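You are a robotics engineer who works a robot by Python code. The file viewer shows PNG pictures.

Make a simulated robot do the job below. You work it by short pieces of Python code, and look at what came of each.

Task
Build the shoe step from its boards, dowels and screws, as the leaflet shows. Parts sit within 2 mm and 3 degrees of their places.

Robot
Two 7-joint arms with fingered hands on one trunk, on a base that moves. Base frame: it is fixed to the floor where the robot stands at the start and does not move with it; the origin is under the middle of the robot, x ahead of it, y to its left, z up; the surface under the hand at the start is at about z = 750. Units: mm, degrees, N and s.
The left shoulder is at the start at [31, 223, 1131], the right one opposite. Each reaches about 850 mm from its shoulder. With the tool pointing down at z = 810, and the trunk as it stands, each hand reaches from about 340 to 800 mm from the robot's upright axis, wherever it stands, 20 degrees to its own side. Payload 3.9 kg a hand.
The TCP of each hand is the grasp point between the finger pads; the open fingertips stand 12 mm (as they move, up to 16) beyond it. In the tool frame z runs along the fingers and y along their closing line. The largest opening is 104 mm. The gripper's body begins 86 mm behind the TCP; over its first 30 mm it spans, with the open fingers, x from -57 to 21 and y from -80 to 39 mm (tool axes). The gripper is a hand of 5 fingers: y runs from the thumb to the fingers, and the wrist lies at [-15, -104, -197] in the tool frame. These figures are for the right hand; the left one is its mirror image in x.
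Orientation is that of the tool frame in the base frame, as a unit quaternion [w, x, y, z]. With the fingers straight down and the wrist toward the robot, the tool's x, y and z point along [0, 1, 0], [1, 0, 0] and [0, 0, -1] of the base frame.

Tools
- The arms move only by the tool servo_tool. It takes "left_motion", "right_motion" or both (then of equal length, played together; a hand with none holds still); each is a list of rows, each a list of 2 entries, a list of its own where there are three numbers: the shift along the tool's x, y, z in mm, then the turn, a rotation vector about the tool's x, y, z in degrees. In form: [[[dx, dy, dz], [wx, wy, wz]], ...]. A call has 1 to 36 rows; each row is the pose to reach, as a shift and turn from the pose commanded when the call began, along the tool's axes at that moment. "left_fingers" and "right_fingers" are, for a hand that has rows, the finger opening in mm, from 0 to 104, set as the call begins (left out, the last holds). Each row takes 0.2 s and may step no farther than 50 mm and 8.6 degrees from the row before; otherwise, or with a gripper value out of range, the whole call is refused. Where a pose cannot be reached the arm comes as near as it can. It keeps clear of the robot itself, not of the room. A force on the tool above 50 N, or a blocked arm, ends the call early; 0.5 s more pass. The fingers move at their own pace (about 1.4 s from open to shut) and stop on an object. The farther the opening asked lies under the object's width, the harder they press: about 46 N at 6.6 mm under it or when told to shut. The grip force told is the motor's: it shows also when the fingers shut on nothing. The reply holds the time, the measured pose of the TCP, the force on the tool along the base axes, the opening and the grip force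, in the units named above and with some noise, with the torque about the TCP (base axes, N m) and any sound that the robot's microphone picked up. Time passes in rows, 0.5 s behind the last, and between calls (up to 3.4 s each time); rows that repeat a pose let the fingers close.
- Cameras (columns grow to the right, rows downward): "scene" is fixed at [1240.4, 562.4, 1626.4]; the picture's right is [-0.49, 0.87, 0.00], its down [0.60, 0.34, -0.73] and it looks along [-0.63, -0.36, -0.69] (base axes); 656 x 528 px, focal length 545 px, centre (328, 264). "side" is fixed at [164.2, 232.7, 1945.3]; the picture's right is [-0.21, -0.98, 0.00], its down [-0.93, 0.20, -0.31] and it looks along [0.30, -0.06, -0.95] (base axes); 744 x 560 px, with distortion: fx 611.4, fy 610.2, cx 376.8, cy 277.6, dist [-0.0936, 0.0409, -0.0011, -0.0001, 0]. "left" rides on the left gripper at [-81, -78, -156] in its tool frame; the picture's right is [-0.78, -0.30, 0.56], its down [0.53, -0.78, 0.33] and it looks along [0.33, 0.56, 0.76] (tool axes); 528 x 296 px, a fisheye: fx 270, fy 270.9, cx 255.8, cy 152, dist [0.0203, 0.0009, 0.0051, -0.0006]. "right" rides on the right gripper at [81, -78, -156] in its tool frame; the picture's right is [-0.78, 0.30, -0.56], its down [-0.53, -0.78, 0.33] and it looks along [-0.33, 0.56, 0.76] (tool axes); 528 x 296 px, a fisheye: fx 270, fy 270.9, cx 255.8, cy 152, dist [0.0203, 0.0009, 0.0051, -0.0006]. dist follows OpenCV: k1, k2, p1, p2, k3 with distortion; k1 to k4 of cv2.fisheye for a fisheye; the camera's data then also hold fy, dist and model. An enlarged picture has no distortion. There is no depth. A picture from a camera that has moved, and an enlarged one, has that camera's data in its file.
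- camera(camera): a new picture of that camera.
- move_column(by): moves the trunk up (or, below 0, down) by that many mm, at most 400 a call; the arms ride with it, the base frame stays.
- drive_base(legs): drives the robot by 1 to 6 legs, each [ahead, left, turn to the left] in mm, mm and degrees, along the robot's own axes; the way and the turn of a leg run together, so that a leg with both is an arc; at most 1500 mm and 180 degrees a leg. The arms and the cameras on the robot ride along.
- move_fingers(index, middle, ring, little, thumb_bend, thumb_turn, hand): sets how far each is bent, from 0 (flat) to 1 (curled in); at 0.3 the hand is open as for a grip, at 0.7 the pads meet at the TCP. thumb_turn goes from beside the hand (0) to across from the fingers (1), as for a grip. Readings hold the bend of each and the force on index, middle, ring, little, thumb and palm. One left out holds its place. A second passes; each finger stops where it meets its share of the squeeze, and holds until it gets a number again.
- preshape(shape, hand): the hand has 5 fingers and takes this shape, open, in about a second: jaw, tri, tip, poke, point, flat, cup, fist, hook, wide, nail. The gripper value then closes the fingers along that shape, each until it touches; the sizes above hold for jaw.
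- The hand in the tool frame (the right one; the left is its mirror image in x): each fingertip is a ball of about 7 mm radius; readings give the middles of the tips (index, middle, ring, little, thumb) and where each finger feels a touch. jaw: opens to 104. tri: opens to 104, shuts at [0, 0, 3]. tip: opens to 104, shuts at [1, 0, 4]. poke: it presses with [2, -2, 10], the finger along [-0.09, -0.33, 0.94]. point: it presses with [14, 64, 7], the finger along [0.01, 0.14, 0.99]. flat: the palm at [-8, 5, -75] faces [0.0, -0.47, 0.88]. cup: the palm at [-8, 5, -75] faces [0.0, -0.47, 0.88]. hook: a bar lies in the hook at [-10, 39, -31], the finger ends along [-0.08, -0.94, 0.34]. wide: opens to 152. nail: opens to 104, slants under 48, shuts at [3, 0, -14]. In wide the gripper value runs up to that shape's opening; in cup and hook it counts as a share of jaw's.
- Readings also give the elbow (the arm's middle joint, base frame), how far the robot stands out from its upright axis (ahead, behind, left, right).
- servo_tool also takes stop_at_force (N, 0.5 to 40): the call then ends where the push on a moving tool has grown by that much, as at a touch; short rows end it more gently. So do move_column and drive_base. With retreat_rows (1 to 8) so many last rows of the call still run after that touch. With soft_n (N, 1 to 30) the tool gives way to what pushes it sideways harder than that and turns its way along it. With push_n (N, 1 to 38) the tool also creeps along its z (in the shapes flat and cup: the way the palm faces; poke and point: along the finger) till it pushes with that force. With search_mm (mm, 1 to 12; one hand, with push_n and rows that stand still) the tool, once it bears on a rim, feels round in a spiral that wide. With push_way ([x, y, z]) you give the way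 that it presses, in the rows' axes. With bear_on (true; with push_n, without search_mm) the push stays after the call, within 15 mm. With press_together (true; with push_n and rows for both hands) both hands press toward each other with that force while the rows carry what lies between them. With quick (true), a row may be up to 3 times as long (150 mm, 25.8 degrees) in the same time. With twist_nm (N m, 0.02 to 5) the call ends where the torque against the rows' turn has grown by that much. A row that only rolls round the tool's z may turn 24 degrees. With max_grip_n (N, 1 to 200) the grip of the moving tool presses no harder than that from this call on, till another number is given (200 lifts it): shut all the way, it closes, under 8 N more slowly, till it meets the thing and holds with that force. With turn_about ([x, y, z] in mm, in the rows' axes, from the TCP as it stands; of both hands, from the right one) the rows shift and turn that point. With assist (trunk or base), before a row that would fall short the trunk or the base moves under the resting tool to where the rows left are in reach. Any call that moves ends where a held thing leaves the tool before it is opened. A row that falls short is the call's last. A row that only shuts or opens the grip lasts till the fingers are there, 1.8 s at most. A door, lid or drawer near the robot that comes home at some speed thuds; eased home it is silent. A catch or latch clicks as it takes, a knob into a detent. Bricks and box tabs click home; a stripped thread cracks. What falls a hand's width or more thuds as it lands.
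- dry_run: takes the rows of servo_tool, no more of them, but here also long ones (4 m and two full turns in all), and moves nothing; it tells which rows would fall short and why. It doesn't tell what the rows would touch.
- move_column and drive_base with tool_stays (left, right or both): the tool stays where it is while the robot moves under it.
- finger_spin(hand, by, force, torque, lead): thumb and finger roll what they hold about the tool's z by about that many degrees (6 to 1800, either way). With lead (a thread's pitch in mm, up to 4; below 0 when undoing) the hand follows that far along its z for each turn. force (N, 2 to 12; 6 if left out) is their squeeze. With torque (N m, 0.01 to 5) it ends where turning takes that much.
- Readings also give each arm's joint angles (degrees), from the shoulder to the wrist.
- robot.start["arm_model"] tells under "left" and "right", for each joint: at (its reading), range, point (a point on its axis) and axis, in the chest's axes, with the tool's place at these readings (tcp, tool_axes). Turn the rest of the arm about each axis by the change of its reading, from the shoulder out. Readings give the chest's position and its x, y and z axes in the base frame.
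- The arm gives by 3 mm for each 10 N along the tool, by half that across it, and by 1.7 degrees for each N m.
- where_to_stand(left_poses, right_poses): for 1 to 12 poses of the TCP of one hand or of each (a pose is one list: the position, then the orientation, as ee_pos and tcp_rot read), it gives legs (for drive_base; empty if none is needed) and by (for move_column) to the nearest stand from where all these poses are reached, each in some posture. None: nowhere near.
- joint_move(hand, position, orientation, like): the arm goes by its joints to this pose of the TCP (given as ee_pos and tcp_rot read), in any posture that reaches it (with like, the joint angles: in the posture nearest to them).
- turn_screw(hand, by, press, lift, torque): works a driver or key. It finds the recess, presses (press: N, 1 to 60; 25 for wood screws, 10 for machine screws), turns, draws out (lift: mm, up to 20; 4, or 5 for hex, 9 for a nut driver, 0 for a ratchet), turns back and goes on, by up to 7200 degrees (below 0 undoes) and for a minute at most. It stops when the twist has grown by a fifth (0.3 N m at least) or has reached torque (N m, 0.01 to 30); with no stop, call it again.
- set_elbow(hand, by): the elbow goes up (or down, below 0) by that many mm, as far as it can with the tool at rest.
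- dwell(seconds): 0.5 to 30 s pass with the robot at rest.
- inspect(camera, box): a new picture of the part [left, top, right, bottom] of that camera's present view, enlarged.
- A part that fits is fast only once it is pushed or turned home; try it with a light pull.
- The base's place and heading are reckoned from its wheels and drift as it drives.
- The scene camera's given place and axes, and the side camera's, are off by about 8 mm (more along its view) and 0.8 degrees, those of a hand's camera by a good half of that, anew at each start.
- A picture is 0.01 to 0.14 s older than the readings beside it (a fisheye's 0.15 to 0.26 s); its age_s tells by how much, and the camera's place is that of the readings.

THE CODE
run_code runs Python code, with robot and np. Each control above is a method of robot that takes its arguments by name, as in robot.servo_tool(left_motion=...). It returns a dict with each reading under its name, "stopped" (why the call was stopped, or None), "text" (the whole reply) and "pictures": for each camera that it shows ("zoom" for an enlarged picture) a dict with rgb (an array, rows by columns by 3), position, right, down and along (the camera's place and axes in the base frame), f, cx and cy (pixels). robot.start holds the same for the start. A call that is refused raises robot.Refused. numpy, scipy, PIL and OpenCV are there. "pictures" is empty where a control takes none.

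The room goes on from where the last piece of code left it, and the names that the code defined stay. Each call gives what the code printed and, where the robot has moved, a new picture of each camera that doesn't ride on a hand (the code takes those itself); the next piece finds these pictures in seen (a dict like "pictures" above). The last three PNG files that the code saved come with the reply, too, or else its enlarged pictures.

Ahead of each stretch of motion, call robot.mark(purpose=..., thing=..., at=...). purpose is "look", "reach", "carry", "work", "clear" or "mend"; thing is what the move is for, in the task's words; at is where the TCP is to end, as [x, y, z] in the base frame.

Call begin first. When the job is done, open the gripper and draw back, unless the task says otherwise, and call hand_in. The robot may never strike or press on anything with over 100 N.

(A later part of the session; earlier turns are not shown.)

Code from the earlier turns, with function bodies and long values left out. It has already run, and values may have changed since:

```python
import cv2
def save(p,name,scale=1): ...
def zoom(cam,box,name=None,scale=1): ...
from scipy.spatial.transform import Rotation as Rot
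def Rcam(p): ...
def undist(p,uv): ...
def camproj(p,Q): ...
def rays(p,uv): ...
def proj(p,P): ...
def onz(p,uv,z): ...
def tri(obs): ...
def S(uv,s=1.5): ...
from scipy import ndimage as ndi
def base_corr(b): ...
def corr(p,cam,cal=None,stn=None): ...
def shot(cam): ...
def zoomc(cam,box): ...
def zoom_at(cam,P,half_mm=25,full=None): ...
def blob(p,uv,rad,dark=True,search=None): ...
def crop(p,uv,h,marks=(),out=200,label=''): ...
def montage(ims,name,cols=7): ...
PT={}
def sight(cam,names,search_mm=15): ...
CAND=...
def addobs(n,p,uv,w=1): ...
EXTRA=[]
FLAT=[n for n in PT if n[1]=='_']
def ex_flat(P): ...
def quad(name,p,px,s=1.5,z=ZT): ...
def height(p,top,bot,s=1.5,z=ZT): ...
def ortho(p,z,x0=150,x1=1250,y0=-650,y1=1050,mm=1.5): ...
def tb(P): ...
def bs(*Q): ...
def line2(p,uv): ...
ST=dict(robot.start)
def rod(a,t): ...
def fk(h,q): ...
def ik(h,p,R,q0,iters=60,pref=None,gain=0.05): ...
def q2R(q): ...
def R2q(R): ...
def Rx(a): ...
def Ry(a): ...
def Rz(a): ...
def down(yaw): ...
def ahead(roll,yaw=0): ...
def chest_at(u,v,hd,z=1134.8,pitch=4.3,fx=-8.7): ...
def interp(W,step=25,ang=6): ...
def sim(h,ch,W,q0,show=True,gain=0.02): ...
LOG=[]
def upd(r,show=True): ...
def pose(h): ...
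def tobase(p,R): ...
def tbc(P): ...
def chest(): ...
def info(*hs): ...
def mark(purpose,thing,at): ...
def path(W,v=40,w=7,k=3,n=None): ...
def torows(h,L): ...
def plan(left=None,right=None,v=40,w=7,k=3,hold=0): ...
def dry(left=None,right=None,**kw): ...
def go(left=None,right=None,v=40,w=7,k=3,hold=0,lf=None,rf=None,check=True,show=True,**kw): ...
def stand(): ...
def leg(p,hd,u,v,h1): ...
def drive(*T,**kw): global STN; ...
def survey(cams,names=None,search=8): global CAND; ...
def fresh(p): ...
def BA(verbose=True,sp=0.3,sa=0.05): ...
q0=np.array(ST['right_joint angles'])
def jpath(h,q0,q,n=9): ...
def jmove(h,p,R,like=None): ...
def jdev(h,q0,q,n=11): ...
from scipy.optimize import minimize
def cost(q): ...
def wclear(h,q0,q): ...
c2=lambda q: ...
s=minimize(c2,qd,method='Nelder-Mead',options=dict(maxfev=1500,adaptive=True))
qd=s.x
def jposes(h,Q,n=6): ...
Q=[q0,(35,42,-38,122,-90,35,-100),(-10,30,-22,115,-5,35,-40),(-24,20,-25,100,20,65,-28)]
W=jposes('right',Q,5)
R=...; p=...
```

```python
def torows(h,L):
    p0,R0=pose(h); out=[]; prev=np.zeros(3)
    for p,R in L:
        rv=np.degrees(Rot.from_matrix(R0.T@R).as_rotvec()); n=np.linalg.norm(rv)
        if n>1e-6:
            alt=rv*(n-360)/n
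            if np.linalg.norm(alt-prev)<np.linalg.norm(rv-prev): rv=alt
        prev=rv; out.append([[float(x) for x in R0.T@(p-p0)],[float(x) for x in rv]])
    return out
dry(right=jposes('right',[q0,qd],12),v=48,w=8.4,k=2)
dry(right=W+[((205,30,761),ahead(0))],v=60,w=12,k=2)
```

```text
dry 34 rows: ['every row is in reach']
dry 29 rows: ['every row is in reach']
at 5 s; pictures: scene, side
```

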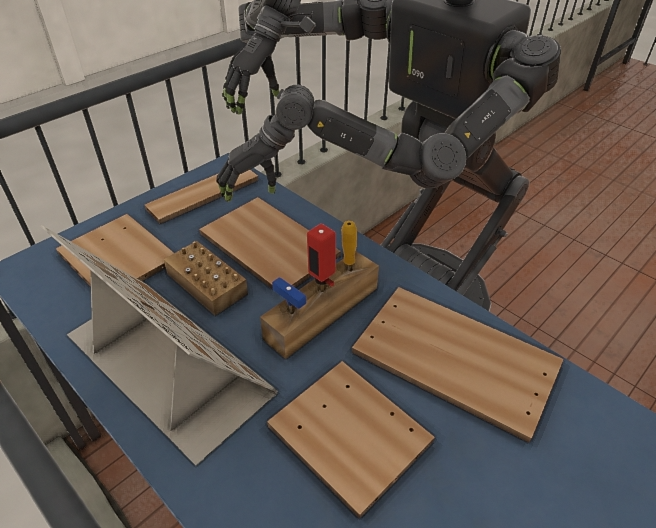

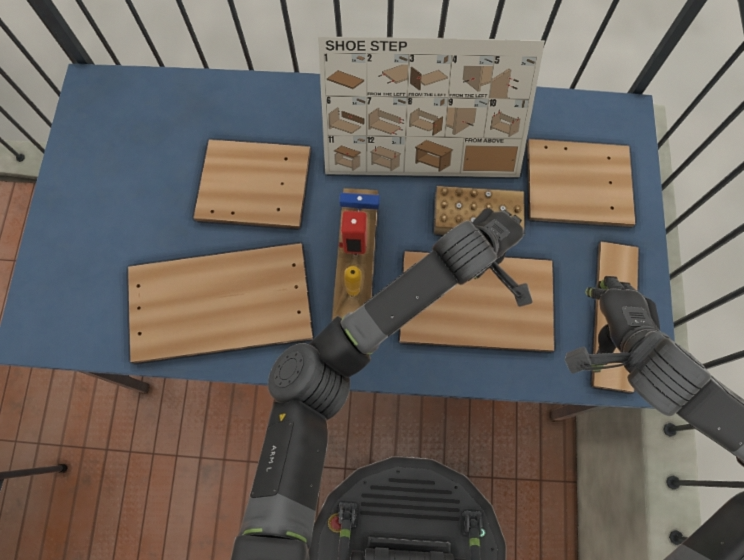

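```python
WJ=jposes('right',[q0,qd],12)
sim('right',chest(),[pose('right')]+WJ[2::3],q0,gain=0.0)
mark('reach','shelf board',(205,30,761))
go(right=WJ[:5],v=45,w=7.5,k=2,rf=64)
```

```text
start [  80.   55.  -50.  124. -116.  100. -123.] err 0.0 0.0 elbow [  99. -315. 1093.]
  [215.  68. 946.] [ 57.  50. -46. 120. -85.  87. -92.] worst 0.0 maxdq 4 elbow [  85. -297. 1007.] wrist [ 252.  -70. 1118.]
  [153. 130. 963.] [ 36.  48. -45. 115. -52.  73. -67.] worst 0.0 maxdq 3 elbow [  33. -289.  942.] wrist [242. -74. 983.]
  [174. 111. 959.] [ 14.  47. -45. 111. -12.  65. -48.] worst 0.0 maxdq 3 elbow [ -46. -287.  904.] wrist [172. -84. 850.]
  [184.  31. 860.] [ -9.  48. -45. 106.  29.  68. -27.] worst 0.0 maxdq 3 elbow [-137. -288.  903.] wrist [ 40. -99. 747.]
t=9.0  {"right joints allow a turn about the tool's z of": [320.0, -90.0]}
right p [163.9 119.6 952.5] z [-0.54  0.83  0.12] y [ 0.06  0.18 -0.98] F [-0.3 -0.6 -0.3] M [ 0.04 -0.01 -0.02] gap 65.8 grip 0.0 ff [0.0, 0.1, 0.0, 0.0, 0.0, 0.0] q [43, 48, -46, 117, -64, 77, -74] elb [  52. -289.  962.]
at 9 s; pictures: scene, side
```

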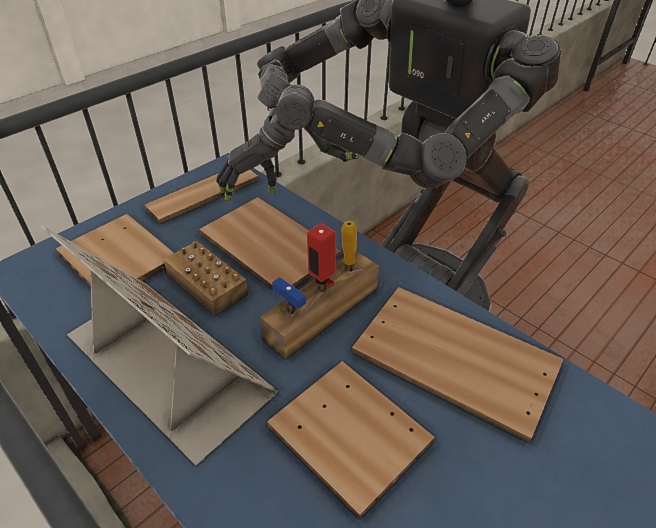

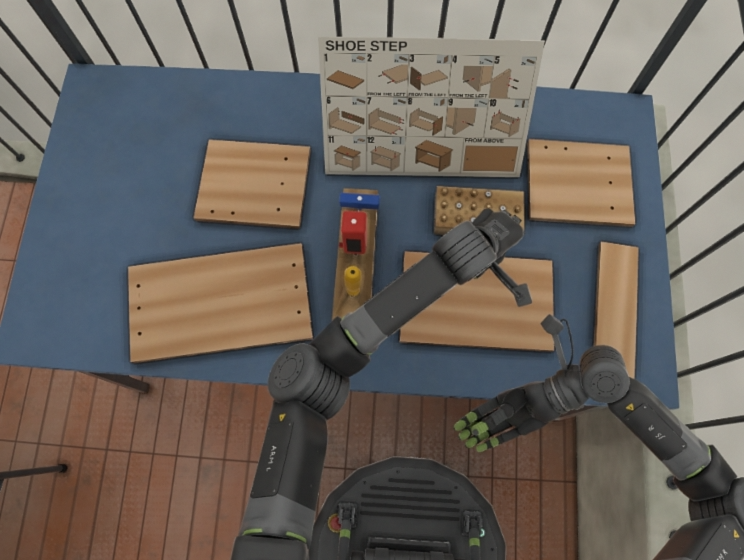

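```python
WR=WJ[5:]+[((195,32,800),ahead(0,8)),((205,32,765),ahead(0))]
sim('right',chest(),[pose('right')]+WR[2::2],ST['right_joint angles'],gain=0.0)
sim('left',chest(),[pose('left'),((472,82,790),down(-45)),((285,82,780),down(-45))],ST['left_joint angles'],gain=0.0)
mark('reach','shelf board',(472,82,792))
go(right=WR,left=[((472,82,792),down(-45))],v=40,w=7.5,k=3,hold=1)
save(shot('right'),'a.png',2); save(shot('left'),'b.png',2)
```

```text
start [ 43.  48. -46. 117. -64.  77. -75.] err 0.0 0.0 elbow [  55. -291.  962.]
  [162. 126. 970.] [ 22.  48. -45. 112. -26.  66. -54.] worst 0.0 maxdq 3 elbow [ -16. -288.  914.] wrist [203. -80. 892.]
  [184.  90. 936.] [  7.  48. -45. 109.   2.  65. -42.] worst 0.0 maxdq 3 elbow [ -75. -287.  900.] wrist [135. -88. 810.]
  [184.  31. 860.] [ -9.  48. -45. 106.  29.  68. -27.] worst 0.0 maxdq 3 elbow [-137. -289.  903.] wrist [ 40. -99. 747.]
  [205.  32. 765.] [-12.  21. -42.  86.  38.  79. -38.] worst 0.0 maxdq 5 elbow [-174. -158.  828.] wrist [  8.  17. 661.]
 start [ 72.  -1. -51.  68.  44. -77.  12.] err 0.0 0.0 elbow [ 211.  372. 1020.]
  [472.  82. 790.] [ 62.  -1. -55.  57.  44. -60.  -0.] worst 0.0 maxdq 3 elbow [185. 370. 965.] wrist [409. 166. 987.]
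  [285.  82. 780.] [ 44.  11. -63. 104.  27. -77.  26.] worst 0.0 maxdq 8 elbow [118. 437. 888.] wrist [222. 166. 977.]
t=16.3  {"left joints allow a turn about the tool's z of": [40.0, -80.0], "right joints allow a turn about the tool's z of": [80.0, -190.0]}
left p [471.6  82.2 790.8] z [ 0.  0. -1.] y [ 0.71 -0.71  0.  ] F [-0.2  0.7 -0.2] M [-0.02  0.02 -0.01] gap 77.0 grip 0.1 ff [0.1, 0.1, 0.0, 0.0, 0.0, 0.0] q [61, -1, -54, 58, 43, -60, 0] elb [184. 368. 965.]
right p [205.1  31.8 764.9] z [ 1.    0.01 -0.  ] y [ 0. -0.  1.] F [-0.3  0.6  0.1] M [-0.03 -0.01 -0.01] gap 65.8 grip 0.0 ff [0.0, 0.1, 0.0, 0.1, 0.1, 0.0] q [-13, 20, -42, 86, 37, 78, -37] elb [-178. -158.  829.]
at 16 s; pictures: scene, side, a.png, b.png
```

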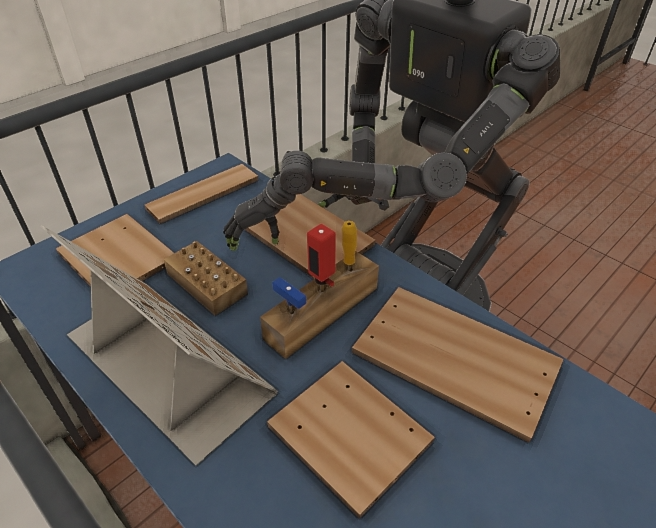

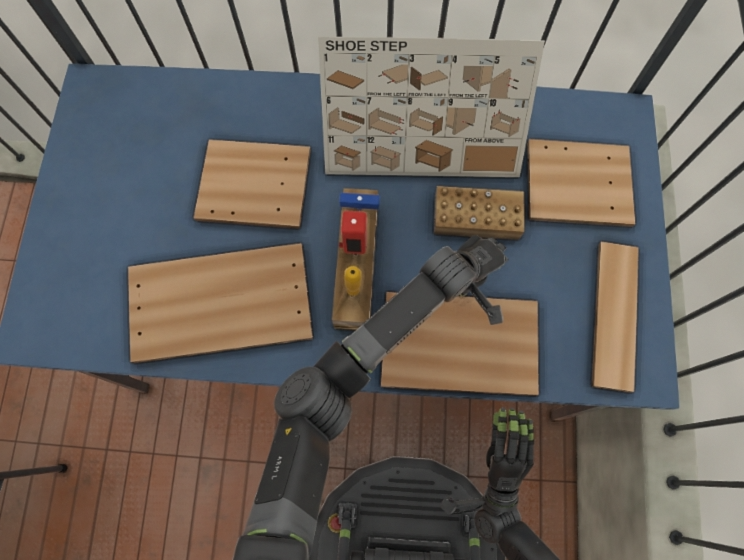

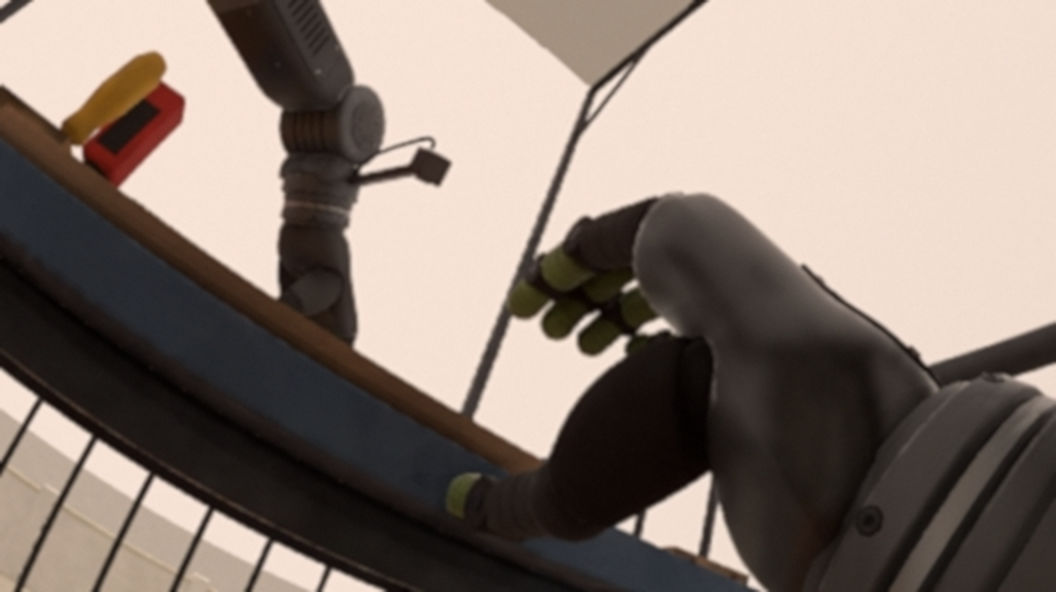

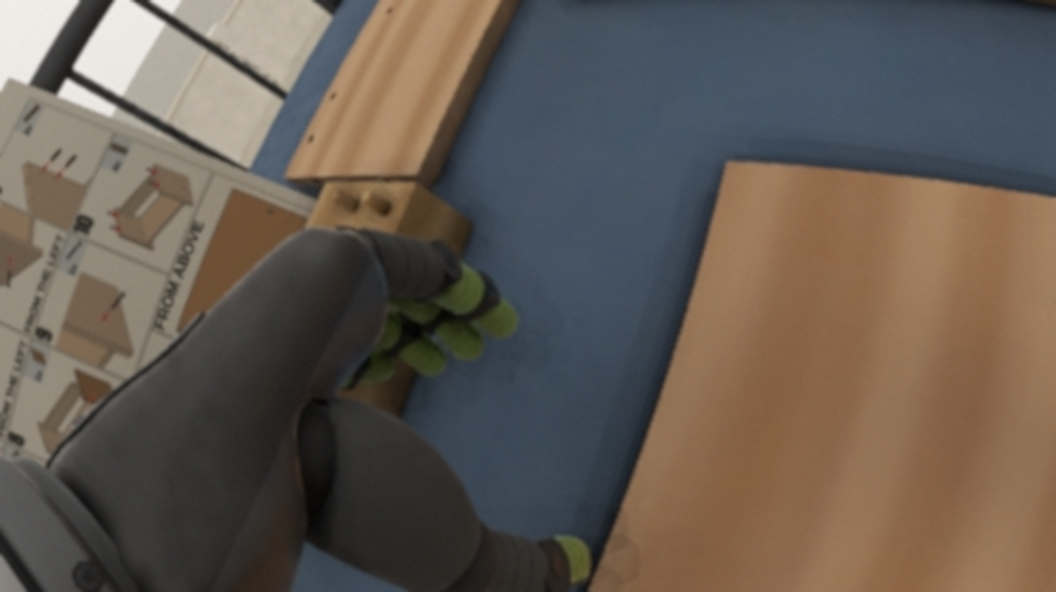

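```python
print(LOG[-1])
def bil(img,uv):
    uv=np.asarray(uv,np.float32); sh=uv.shape[:-1]; u=uv.reshape(-1,2)
    return np.stack([ndi.map_coordinates(img[...,c].astype(np.float32),[u[:,1],u[:,0]],order=1,mode='nearest') for c in range(3)],-1).reshape(*sh,3)
def overlay(p,segs=(),pts=(),name=None,scale=1.5):
    im=cv2.resize(p['rgb'],None,fx=scale,fy=scale,interpolation=cv2.INTER_CUBIC)
    f=lambda P:((proj(p,bs(np.atleast_2d(P)))+0.5)*scale-0.5)
    for A_,B_ in segs:
        for q in f(np.linspace(A_,B_,max(3,int(np.linalg.norm(np.subtract(A_,B_))/4)))):
            if np.all(np.abs(q)<5000): cv2.circle(im,(int(round(q[0])),int(round(q[1]))),1,(0,255,0),-1)
    for P in pts:
        q=f(P)[0]
        if np.all(np.abs(q)<5000): cv2.drawMarker(im,(int(round(q[0])),int(round(q[1]))),(255,0,0),cv2.MARKER_CROSS,11,1)
    if name: save(im,name)
    return im
zs=zoomc('side',[370,275,555,410]); save(zs,'a.png',1.5)
survey(['side'],None,6); import shutil; shutil.copy('a.png','b.png'); save(zs,'a.png',1.5)
print([(o['n'],round(float(np.linalg.norm(o['uv']-proj(o['p'],PT[o['n']])[0])),1)) for o in CAND])
```

```text
time_s: 16.3
left_ee_pos: [475.1, -53.6, 790.8]
left_tcp_rot: [0.0, 0.967, 0.253, 0.001]
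left_wrist_force: [0.0, 0.7, -0.2]
left_moment: [-0.01, 0.02, -0.01]
left_finger_gap: 77.0
left_grasp_force: 0.1
left_shape: jaw
left_bend: [0.41, 0.41, 0.41, 0.41, 0.4, 0.99]
left_finger forces: [0.1, 0.1, 0.0, 0.0, 0.0, 0.0]
left_fingertips: [[-5.7, 44.8, 3.9], [11.8, 44.9, 3.8], [26.8, 45.2, -0.1], [42.3, 47.3, -13.6], [0.2, -45.6, 3.2]]
left_joint angles: [61.3, -0.9, -54.3, 57.7, 43.2, -60.4, -0.4]
left_elbow: [275.8, 299.6, 965.0]
right_ee_pos: [204.9, -29.7, 764.9]
right_tcp_rot: [0.562, 0.563, 0.428, 0.429]
right_wrist_force: [-0.1, 0.6, 0.1]
right_moment: [-0.03, 0.0, -0.01]
right_finger_gap: 65.8
right_grasp_force: 0.0
right_shape: jaw
right_bend: [0.46, 0.45, 0.45, 0.45, 0.44, 0.99]
right_finger forces: [0.0, 0.1, 0.0, 0.1, 0.1, 0.0]
right_fingertips: [[6.1, 38.7, 4.6], [-11.2, 39.4, 3.3], [-26.9, 39.7, 0.3], [-42.8, 41.0, -11.8], [-0.8, -40.3, 3.3]]
right_joint angles: [-12.9, 20.3, -41.5, 85.9, 37.4, 78.4, -37.1]
right_elbow: [-214.9, -108.5, 828.7]
left joints allow a turn about the tool's z of: [40.0, -80.0]
right joints allow a turn about the tool's z of: [80.0, -190.0]
trunk travel left (down, up): [-249.0, 143.0]
robot x, y, heading: [-80.9, 193.3, -16.1]
stands out: [675.0, 394.0, 287.0, 403.0]
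chest position: [-88.5, 194.0, 1135.1]
chest axes: [[0.9592, -0.2728, -0.0742], [0.2736, 0.9618, 0.0005], [0.0712, -0.0208, 0.9972]]
[('B_f', 0.2), ('B_s', 0.2), ('B_b', 0.1), ('B_r2', 0.1), ('B_r1', 0.1), ('A_r1', 0.2), ('A_r2', 0.1), ('A_b', 0.1), ('A_f', 0.2), ('A_s', 0.2), ('T_l1', 0.1), ('T_ls', 0.1), ('T_l2', 0.0), ('T_r1', 0.1), ('T_rs', 0.1), ('T_r2', 0.1), ('S1', 0.1), ('S2', 0.1), ('S3', 0.0), ('S4', 0.0), ('key', 0.1), ('drv', 0.1)]
at 16 s; pictures: b.png, a.png
```

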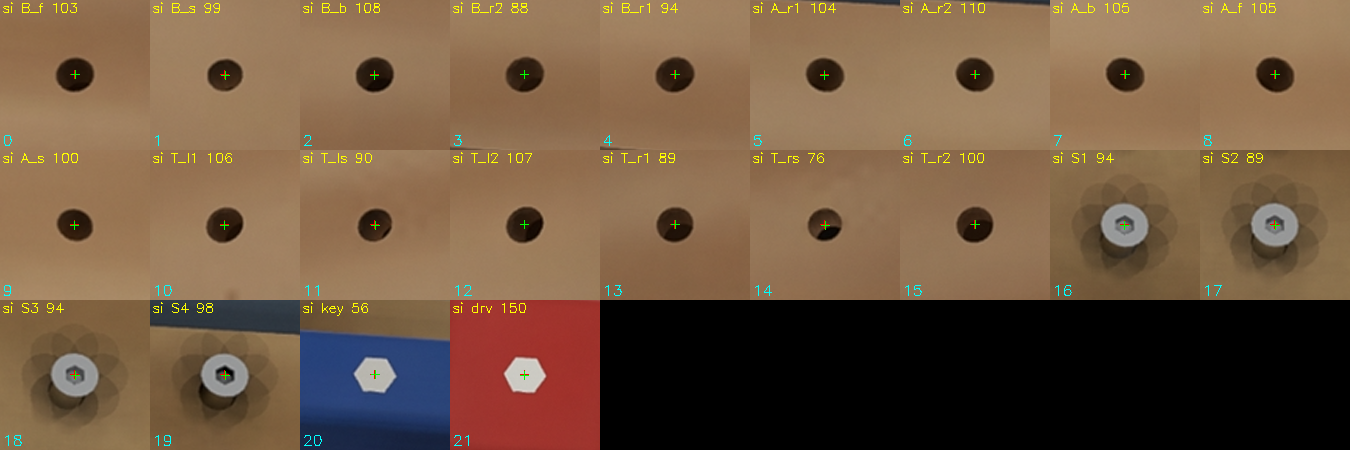

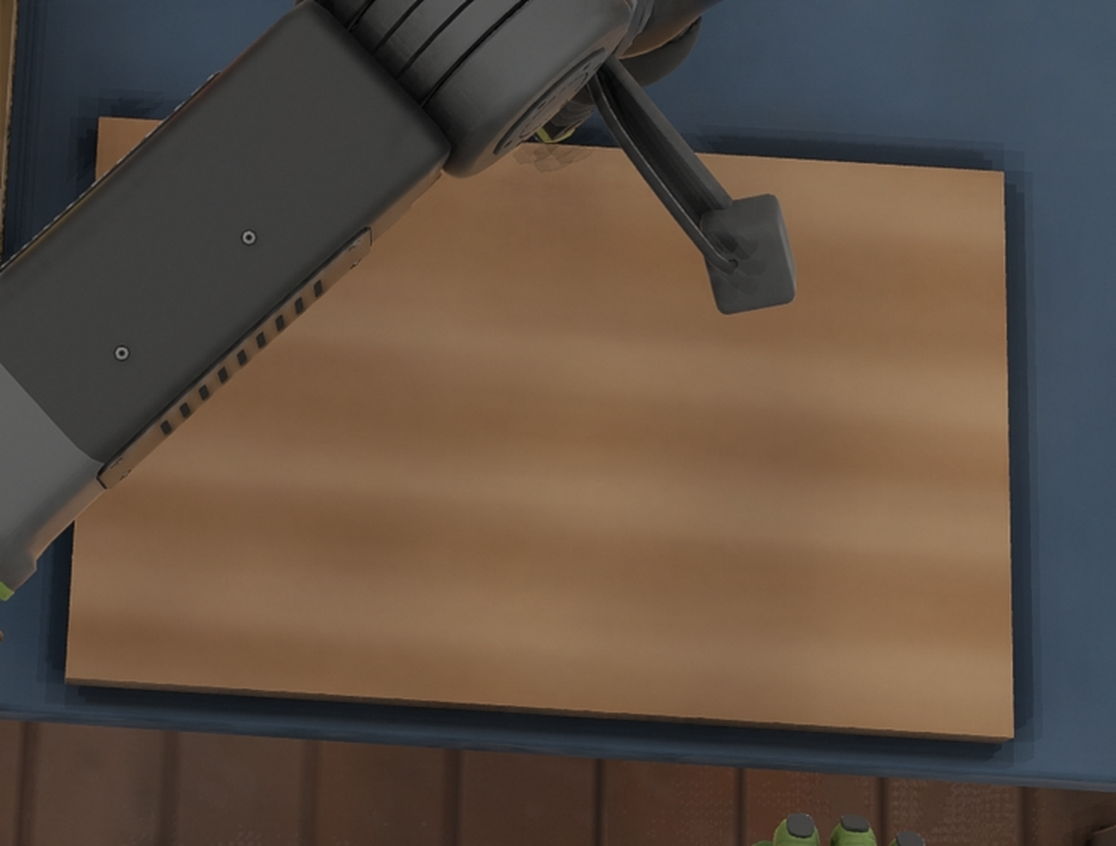

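```python
ZT=np.mean([PT[n][2] for n in FLAT]); print(ZT)
Q=tb(onz(zs,S([(99,117),(1004,171),(1014,738),(66,678)]),ZT)); print(Q); far=Q[:2,0].mean(); vc=Q[:,1].mean(); print(far,vc)
sim('left',chest(),[pose('left'),((far-46,vc,780),down(-45)),((290,vc-40,780),down(-45))],ST['left_joint angles'],gain=0.0)
mark('reach','shelf board',(far-46,vc,780))
go(left=[((far-40,vc-3,791),down(-45)),((far-46,vc,784),down(-45))],v=30,k=2)
go(left=[((far-46,vc,774),down(-45))],v=3,k=1,stop_at_force=5)
print(ST['left_fingertips']); print({k:v for k,v in ST['reply'].items() if 'touch' in k})
```

```text
769.7434795341667
[[435.77 264.85 769.74]
 [436.34 -37.3  769.74]
 [249.19 -37.41 769.74]
 [248.93 264.45 769.74]]
436.0517050418337 113.64678035598291
 start [ 61.  -1. -54.  57.  43. -60.  -1.] err 0.0 0.0 elbow [183. 368. 964.]
  [390. 114. 780.] [ 51.  11. -56.  85.  38. -68.  11.] worst 0.0 maxdq 8 elbow [147. 434. 918.] wrist [327. 198. 977.]
  [290.  74. 780.] [ 44.   9. -62. 102.  26. -76.  24.] worst 0.0 maxdq 8 elbow [117. 426. 887.] wrist [227. 158. 977.]
t=17.7  {"left joints allow a turn about the tool's z of": [90.0, -90.0]}
left p [391.2 113.9 783.6] z [ 0. -0. -1.] y [ 0.71 -0.7   0.  ] F [ 0.7 -0.  -0.1] M [ 0.01 -0.02 -0.02] gap 77.0 grip 0.1 ff [0.0, 0.1, 0.1, 0.0, 0.0, 0.0] q [52, 11, -57, 86, 38, -68, 12] elb [149. 437. 918.]
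t=18.8  {'left_touch': [None, [9.2, 45.7, 12.1], None, None, [-3.0, -51.8, 11.1]], "left joints allow a turn about the tool's z of": [80.0, -90.0]}
left p [389.8 113.7 777.9] z [ 0.   -0.01 -1.  ] y [ 0.7  -0.71  0.01] F [ 0.9 -0.2  3.9] M [-0.08 -0.06  0.03] gap 76.9 grip 0.1 ff [0.0, 3.6, 0.0, 0.0, 0.5, 0.0] q [51, 11, -57, 85, 38, -67, 11] elb [148. 436. 917.]
[[-5.7, 44.8, 3.9], [11.8, 44.9, 3.8], [26.8, 45.2, -0.1], [42.3, 47.3, -13.6], [0.2, -45.6, 3.2]]
{'left_touch': [None, [9.2, 45.7, 12.1], None, None, [-3.0, -51.8, 11.1]]}
at 19 s; pictures: scene, side
```

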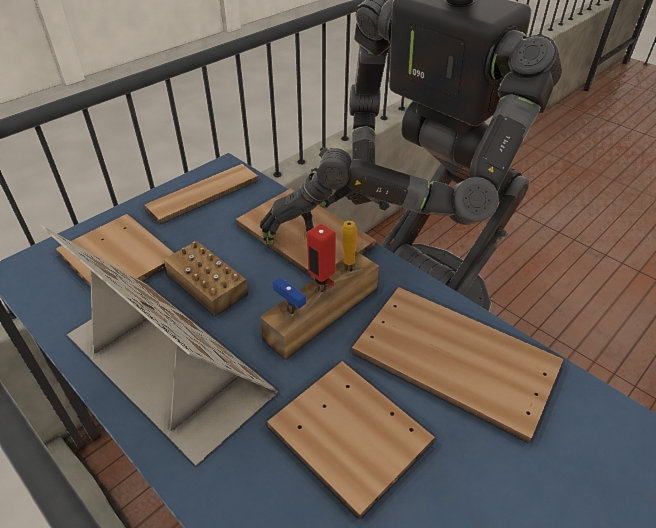

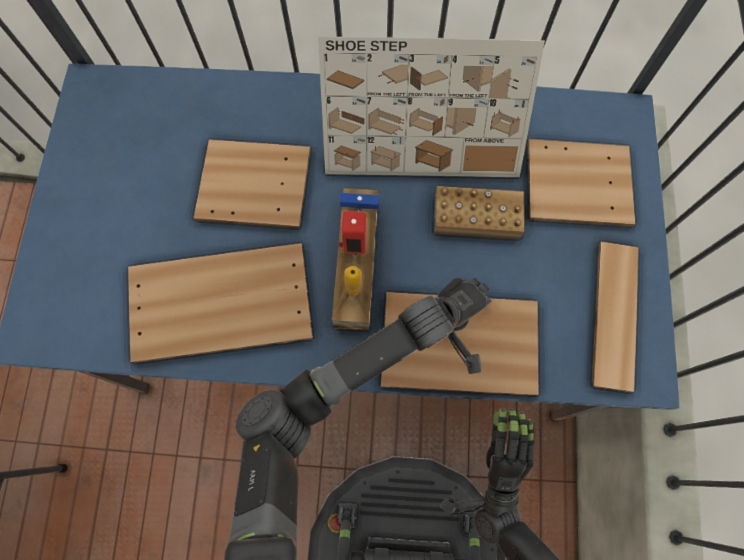

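```python
def ex_flat(P):
    z=np.array([P[n][2] for n in FLAT if n in P]); return np.r_[(z-z.mean())/0.1,(z.mean()-766)/0.4]
EXTRA[:]=[ex_flat]; BA(); ZT=766.
zs=fresh(zs); Q=tb(onz(zs,S([(99,117),(1004,171),(1014,738),(66,678)]),ZT)); print(Q)
print('table edge',tb(onz(zs,S([(20,722),(500,750),(1000,783)]),750)))
info()
p,R=pose('left')
mark('work','shelf board',p+[-100,-32,0])
go(left=[(p+[-55,-32,0],R)],v=12,k=3,push_n=13)
zs=zoomc('side',[370,300,555,435]); save(zs,'a.png',1.5)
```

```text
side [ 2.58  3.24  3.93 -0.38  0.1  -0.05] rms 0.03
scene [ 2.87  6.71 -1.9   0.2   0.61  0.18] rms 0.03
left [-0.1  -7.88 10.25  0.19 -0.65 -0.04] rms 0.04
right [-2.85  1.19 -0.11 -0.4   0.15 -0.38] rms 0.05
stands {0: array([0., 0., 0.]), 1: array([0.57, 6.37, 0.16])} cost 18
worst [('right', 'A_s', 71, 0.09), ('right', 'A_r2', 37, 0.09), ('side', 'A_r1', 5, 0.08), ('right', 'A_r1', 36, 0.08)]
   ('left', 0, 466.1, 116.6, 1145.3) [-0.14  0.01 -0.04 -0.03 -0.04 -0.03]
   ('right', 0, 373.1, -144.3, 1192.8) [-0.13 -0.27 -1.01  0.06  0.    0.01]
   ('left', 0, 483.9, -99.8, 1085.3) [ 0.08 -0.71  0.29  0.08  0.    0.02]
   ('left', 1, 358.3, -37.6, 1085.1) [ 0.06  0.61 -0.16 -0.04  0.03  0.01]
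   ('right', 1, 239.1, -48.8, 1193.5) [ 0.09  0.29  1.01 -0.07  0.   -0.02]
[[436.42 265.42 766.  ]
 [437.   -37.6  766.  ]
 [249.33 -37.71 766.  ]
 [249.05 265.01 766.  ]]
table edge [[236.12 278.98 750.  ]
 [237.05 123.83 750.  ]
 [236.8  -37.1  750.  ]]
left p [389.5 113.9 777.9] z [ 0.   -0.01 -1.  ] y [ 0.7  -0.71  0.01] F [ 0.9 -0.2  3.9] M [-0.08 -0.06  0.03] gap 76.9 grip 0.1 ff [0.0, 3.6, 0.0, 0.0, 0.5, 0.0] q [51, 11, -57, 85, 38, -67, 11] elb [147. 437. 917.]
right p [204.4  32.3 765. ] z [1. 0. 0.] y [-0. -0.  1.] F [-0.1  0.7  0.3] M [ 0.03 -0.    0.04] gap 65.8 grip 0.0 ff [0.1, 0.0, 0.0, 0.0, 0.0, 0.1] q [-13, 20, -42, 86, 37, 78, -37] elb [-177. -157.  829.]
t=20.9  {'left_touch': [None, [8.8, 45.7, 12.5], None, None, [-3.8, -51.8, 11.7]], "left joints allow a turn about the tool's z of": [110.0, -80.0]}
left p [337.   82.7 776.3] z [ 0.01 -0.01 -1.  ] y [ 0.71 -0.71  0.01] F [ 3.7  1.5 14.2] M [-0.02 -0.1   0.  ] gap 75.7 grip 0.1 ff [0.0, 7.8, 0.0, 0.1, 5.9, 0.1] q [47, 9, -60, 94, 30, -71, 19] elb [133. 424. 899.]
at 21 s; pictures: scene, side, a.png
```

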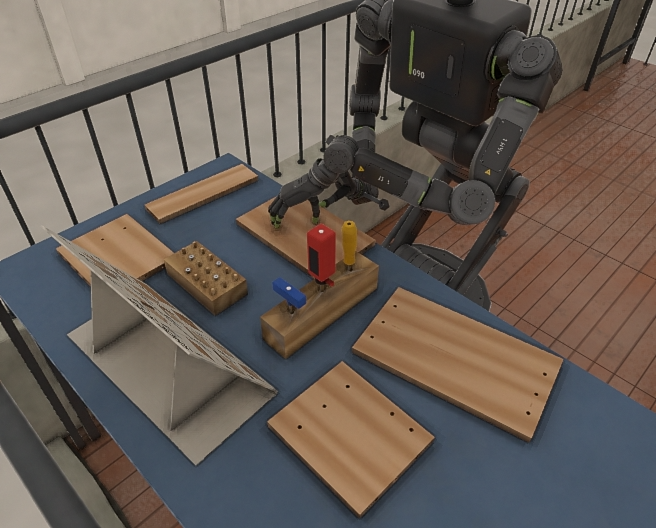

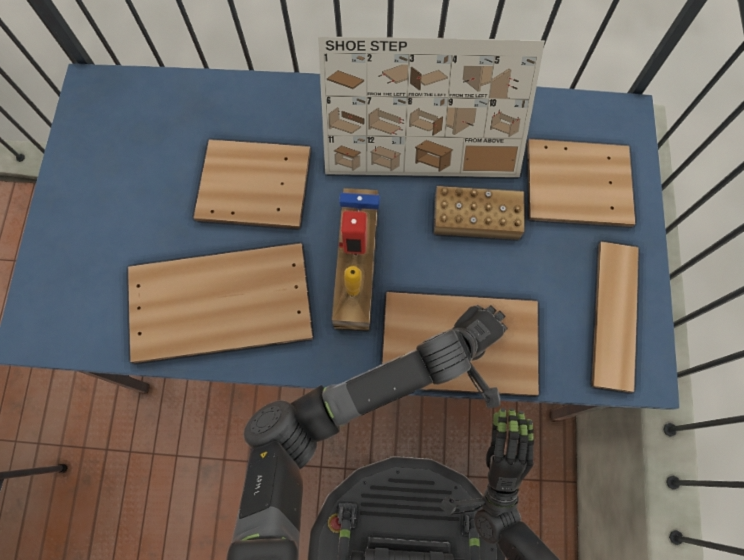

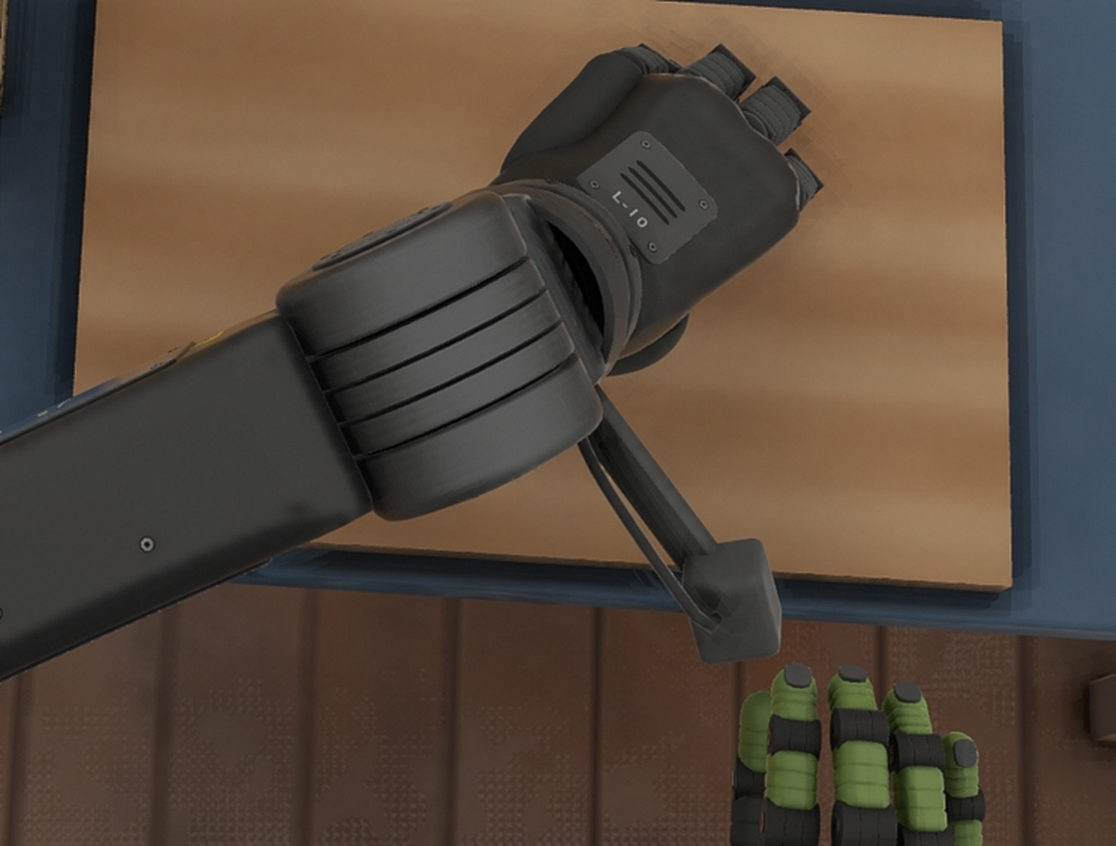

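```python
def at_tip(R,tip,P): return np.array(P,float)-R@np.array(tip,float)
Rh=Rx(-5)@Ry(9.5)@down(0); tips=np.array(ST['left_fingertips'])
ph=at_tip(Rh,tips[1],(450,115,761.5)); print(ph,(ph+tips@Rh.T).round(1))
p,R=pose('left')
sim('left',chest(),[(p,R),(ph+[0,0,22],Rh),(ph,Rh),(ph+[-100,0,0],Rh)],ST['left_joint angles'],gain=0.0)
mark('reach','shelf board',ph)
go(left=[(p+[3,0,14],R),(ph+[4,0,24],Rh),(ph+[0,0,8],Rh)],right=[((213,64,758),ahead(0))],v=25,w=7,k=2)
go(left=[(ph,Rh)],v=4,k=1,stop_at_force=3)
save(shot('left'),'a.png',2)
```

```text
[406.34 104.22 773.64] [[449.9  97.6 762.9]
 [450.  115.  761.5]
 [450.9 130.3 764. ]
 [455.2 146.8 775.5]
 [360.8 104.8 778. ]]
 start [ 47.   9. -60.  94.  30. -71.  19.] err 0.0 0.0 elbow [130. 427. 899.]
  [406. 104. 796.] [ 52.  -2. -50.  77.  17. -88.  51.] worst 0.0 maxdq 4 elbow [152. 363. 922.] wrist [ 336.  138. 1005.]
  [406. 104. 774.] [ 51.  -2. -51.  75.  16. -85.  52.] worst 0.0 maxdq 4 elbow [146. 364. 915.] wrist [336. 138. 983.]
  [306. 104. 774.] [ 41.   2. -56.  98.  11. -97.  59.] worst 0.0 maxdq 6 elbow [104. 388. 874.] wrist [236. 138. 983.]
t=23.2  {"left joints allow a turn about the tool's z of": [100.0, -50.0], "right joints allow a turn about the tool's z of": [70.0, -170.0]}
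left p [402.8 102.5 773. ] z [-0.18 -0.08 -0.98] y [ 0.98 -0.02 -0.18] F [ 0.8 -0.8 -0.6] M [ 0.   -0.04 -0.06] gap 76.9 grip 0.1 ff [0.0, 0.0, 0.0, 0.0, 0.0, 0.0] q [53, -1, -54, 75, 20, -86, 54] elb [155. 371. 925.]
right p [211.   62.4 758. ] z [ 1. -0.  0.] y [-0. -0.  1.] F [ 0.7 -0.  -0.6] M [-0.01  0.01  0.  ] gap 65.8 grip 0.1 ff [0.1, 0.0, 0.0, 0.0, 0.1, 0.0] q [-11, 15, -43, 82, 36, 78, -39] elb [-168. -127.  818.]
t=23.9  {"left joints allow a turn about the tool's z of": [100.0, -50.0]}
left p [406.9 105.8 773.4] z [-0.16 -0.09 -0.98] y [ 0.99 -0.01 -0.16] F [ 0.6 -0.7 -0.2] M [-0.02  0.08 -0.02] gap 76.9 grip 0.1 ff [0.1, 0.0, 0.0, 0.1, 0.0, 0.1] q [52, 0, -54, 76, 19, -84, 55] elb [154. 374. 922.]
at 24 s; pictures: scene, side, a.png
```

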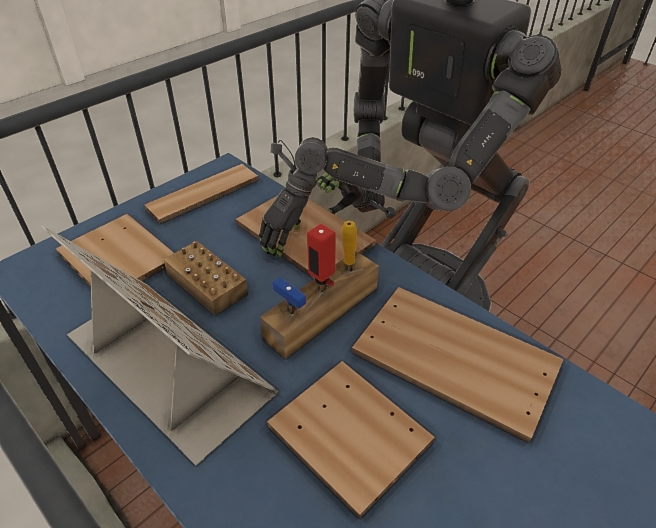

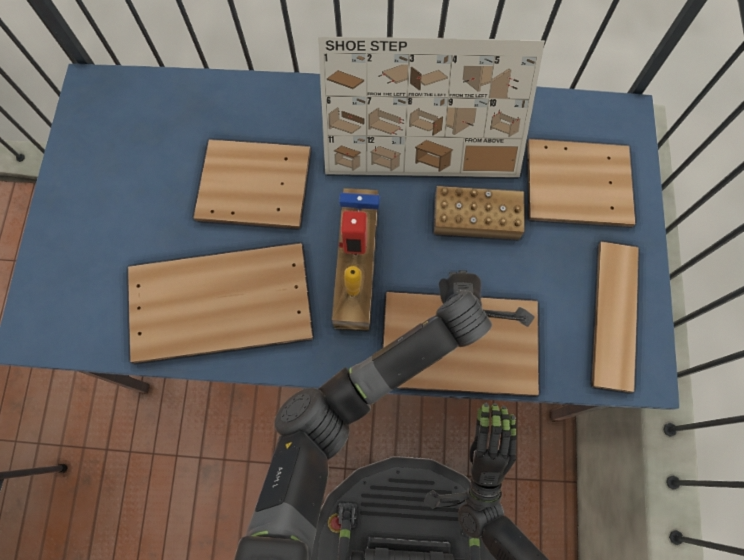

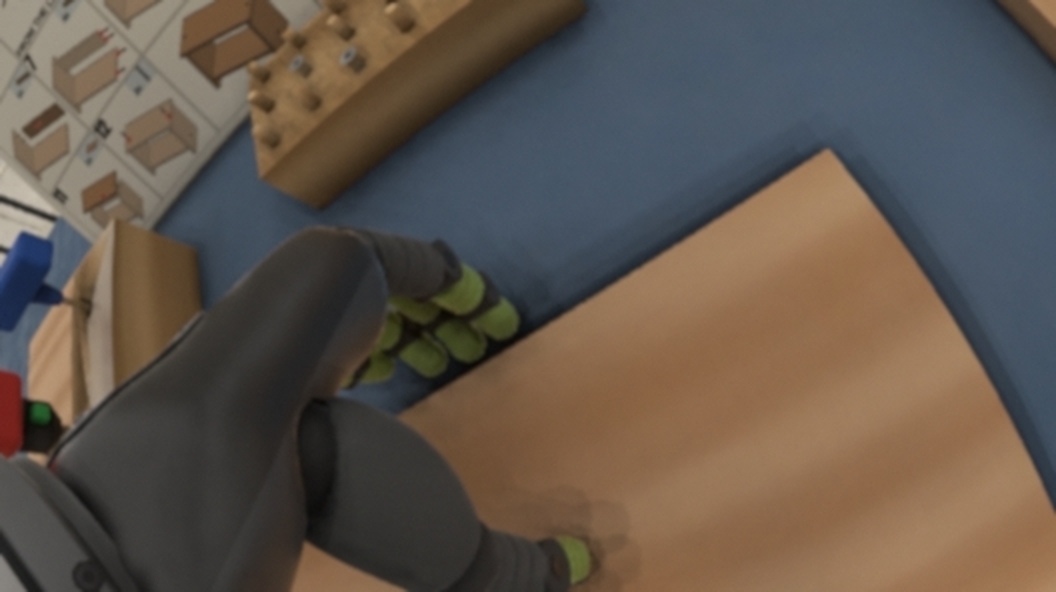

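```python
p,R=pose('left')
mark('work','shelf board',p+[-100,0,0])
go(left=[(p+[-60,0,0],R)],v=10,k=3)
zs=zoomc('side',[370,315,555,450]); save(zs,'a.png',1.5)
```

```text
t=26.0  {'left_touch': [[-6.4, 39.0, 5.3], [10.4, 39.0, 5.4], None, None, None], "left joints allow a turn about the tool's z of": [130.0, -50.0]}
left p [348.  106.  774.9] z [-0.16 -0.09 -0.98] y [ 0.99 -0.01 -0.16] F [ 1.7  0.1 -0.3] M [-0.04 -0.02 -0.04] gap 76.9 grip 0.0 ff [1.0, 1.0, 0.0, 0.0, 0.0, 0.0] q [46, 3, -56, 90, 16, -92, 60] elb [131. 390. 894.]
at 26 s; pictures: scene, side, a.png
```

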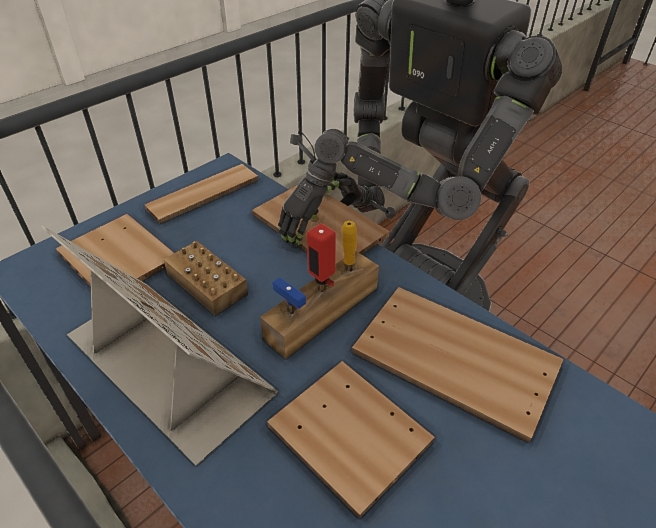

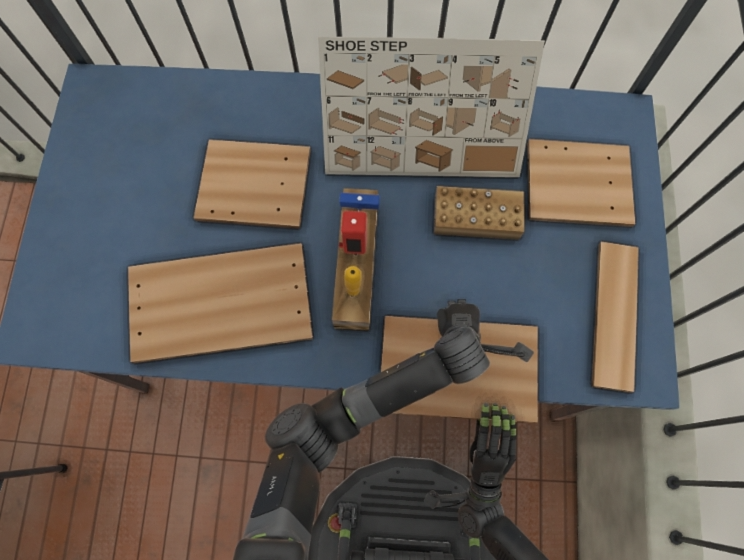

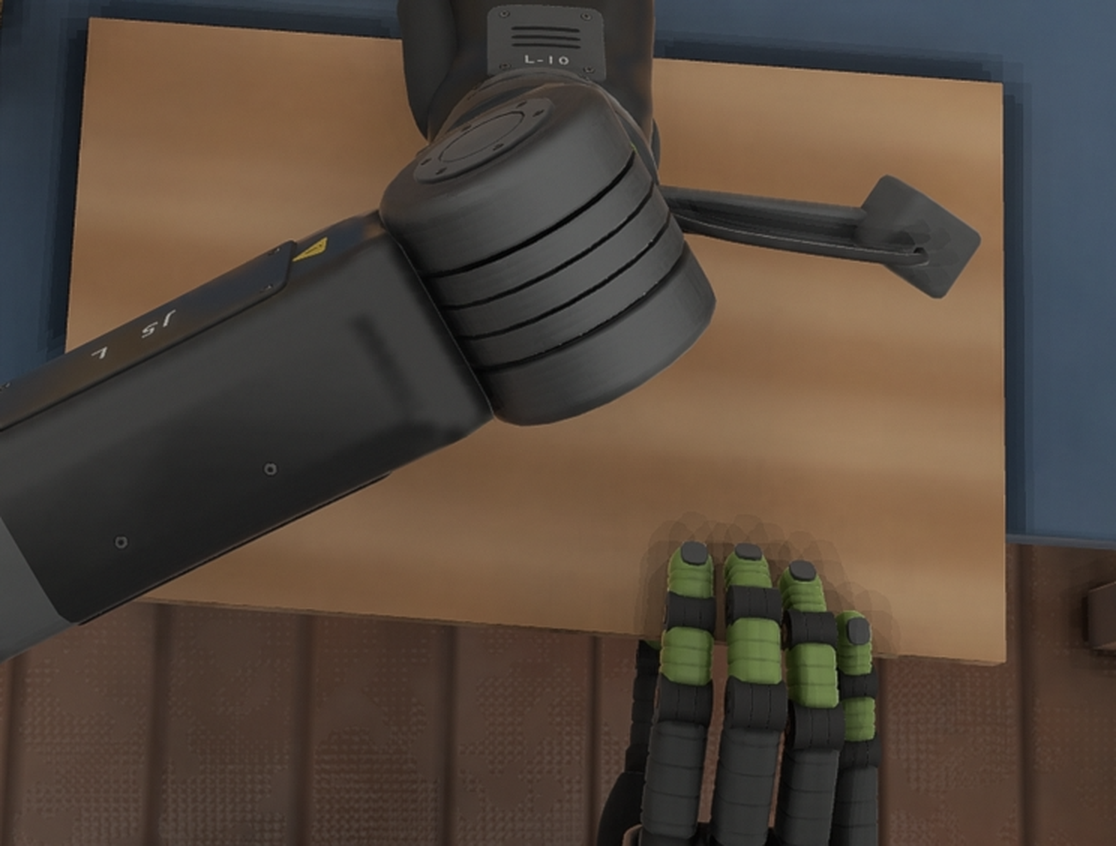

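```python
Q=tb(onz(zs,S([(90,18),(1003,84),(1005,661),(160,601)]),ZT)); print(Q)
near=Q[2,0]+(Q[3,0]-Q[2,0])*(64-Q[2,1])/(Q[3,1]-Q[2,1]); print(near)
p,R=pose('left')
go(left=[(p+[152-near,0,-0.7],R)],v=9,k=3,hold=1); info('right')
zs=zoomc('side',[370,330,555,465]); save(zs,'a.png',1.5)
save(zoomc('right',[200,60,430,290]),'b.png',1.8)
```

```text
[[387.33 265.43 766.  ]
 [384.2  -37.46 766.  ]
 [197.49 -35.01 766.  ]
 [199.07 232.03 766.  ]]
198.0736388661327
t=28.0  {'left_touch': [[-4.7, 39.3, 5.9], [11.1, 38.5, 4.6], None, None, None], "left joints allow a turn about the tool's z of": [180.0, -30.0]}
left p [301.  105.3 774.2] z [-0.16 -0.09 -0.98] y [ 0.99 -0.01 -0.16] F [ 1.8 -0.2 -1. ] M [ 0.   -0.01  0.  ] gap 78.5 grip 0.0 ff [0.9, 1.4, 0.0, 0.0, 0.0, 0.1] q [43, 5, -59, 99, 14, -97, 64] elb [115. 400. 879.]
right p [210.9  62.3 757.7] z [ 1.   -0.01  0.  ] y [-0. -0.  1.] F [-0.  -0.6 -0.2] M [-0.02  0.02  0.  ] gap 65.8 grip 0.0 ff [0.0, 0.0, 0.0, 0.0, 0.0, 0.0] q [-11, 15, -43, 82, 36, 78, -39] elb [-168. -127.  818.]
at 28 s; pictures: scene, side, a.png, b.png
```

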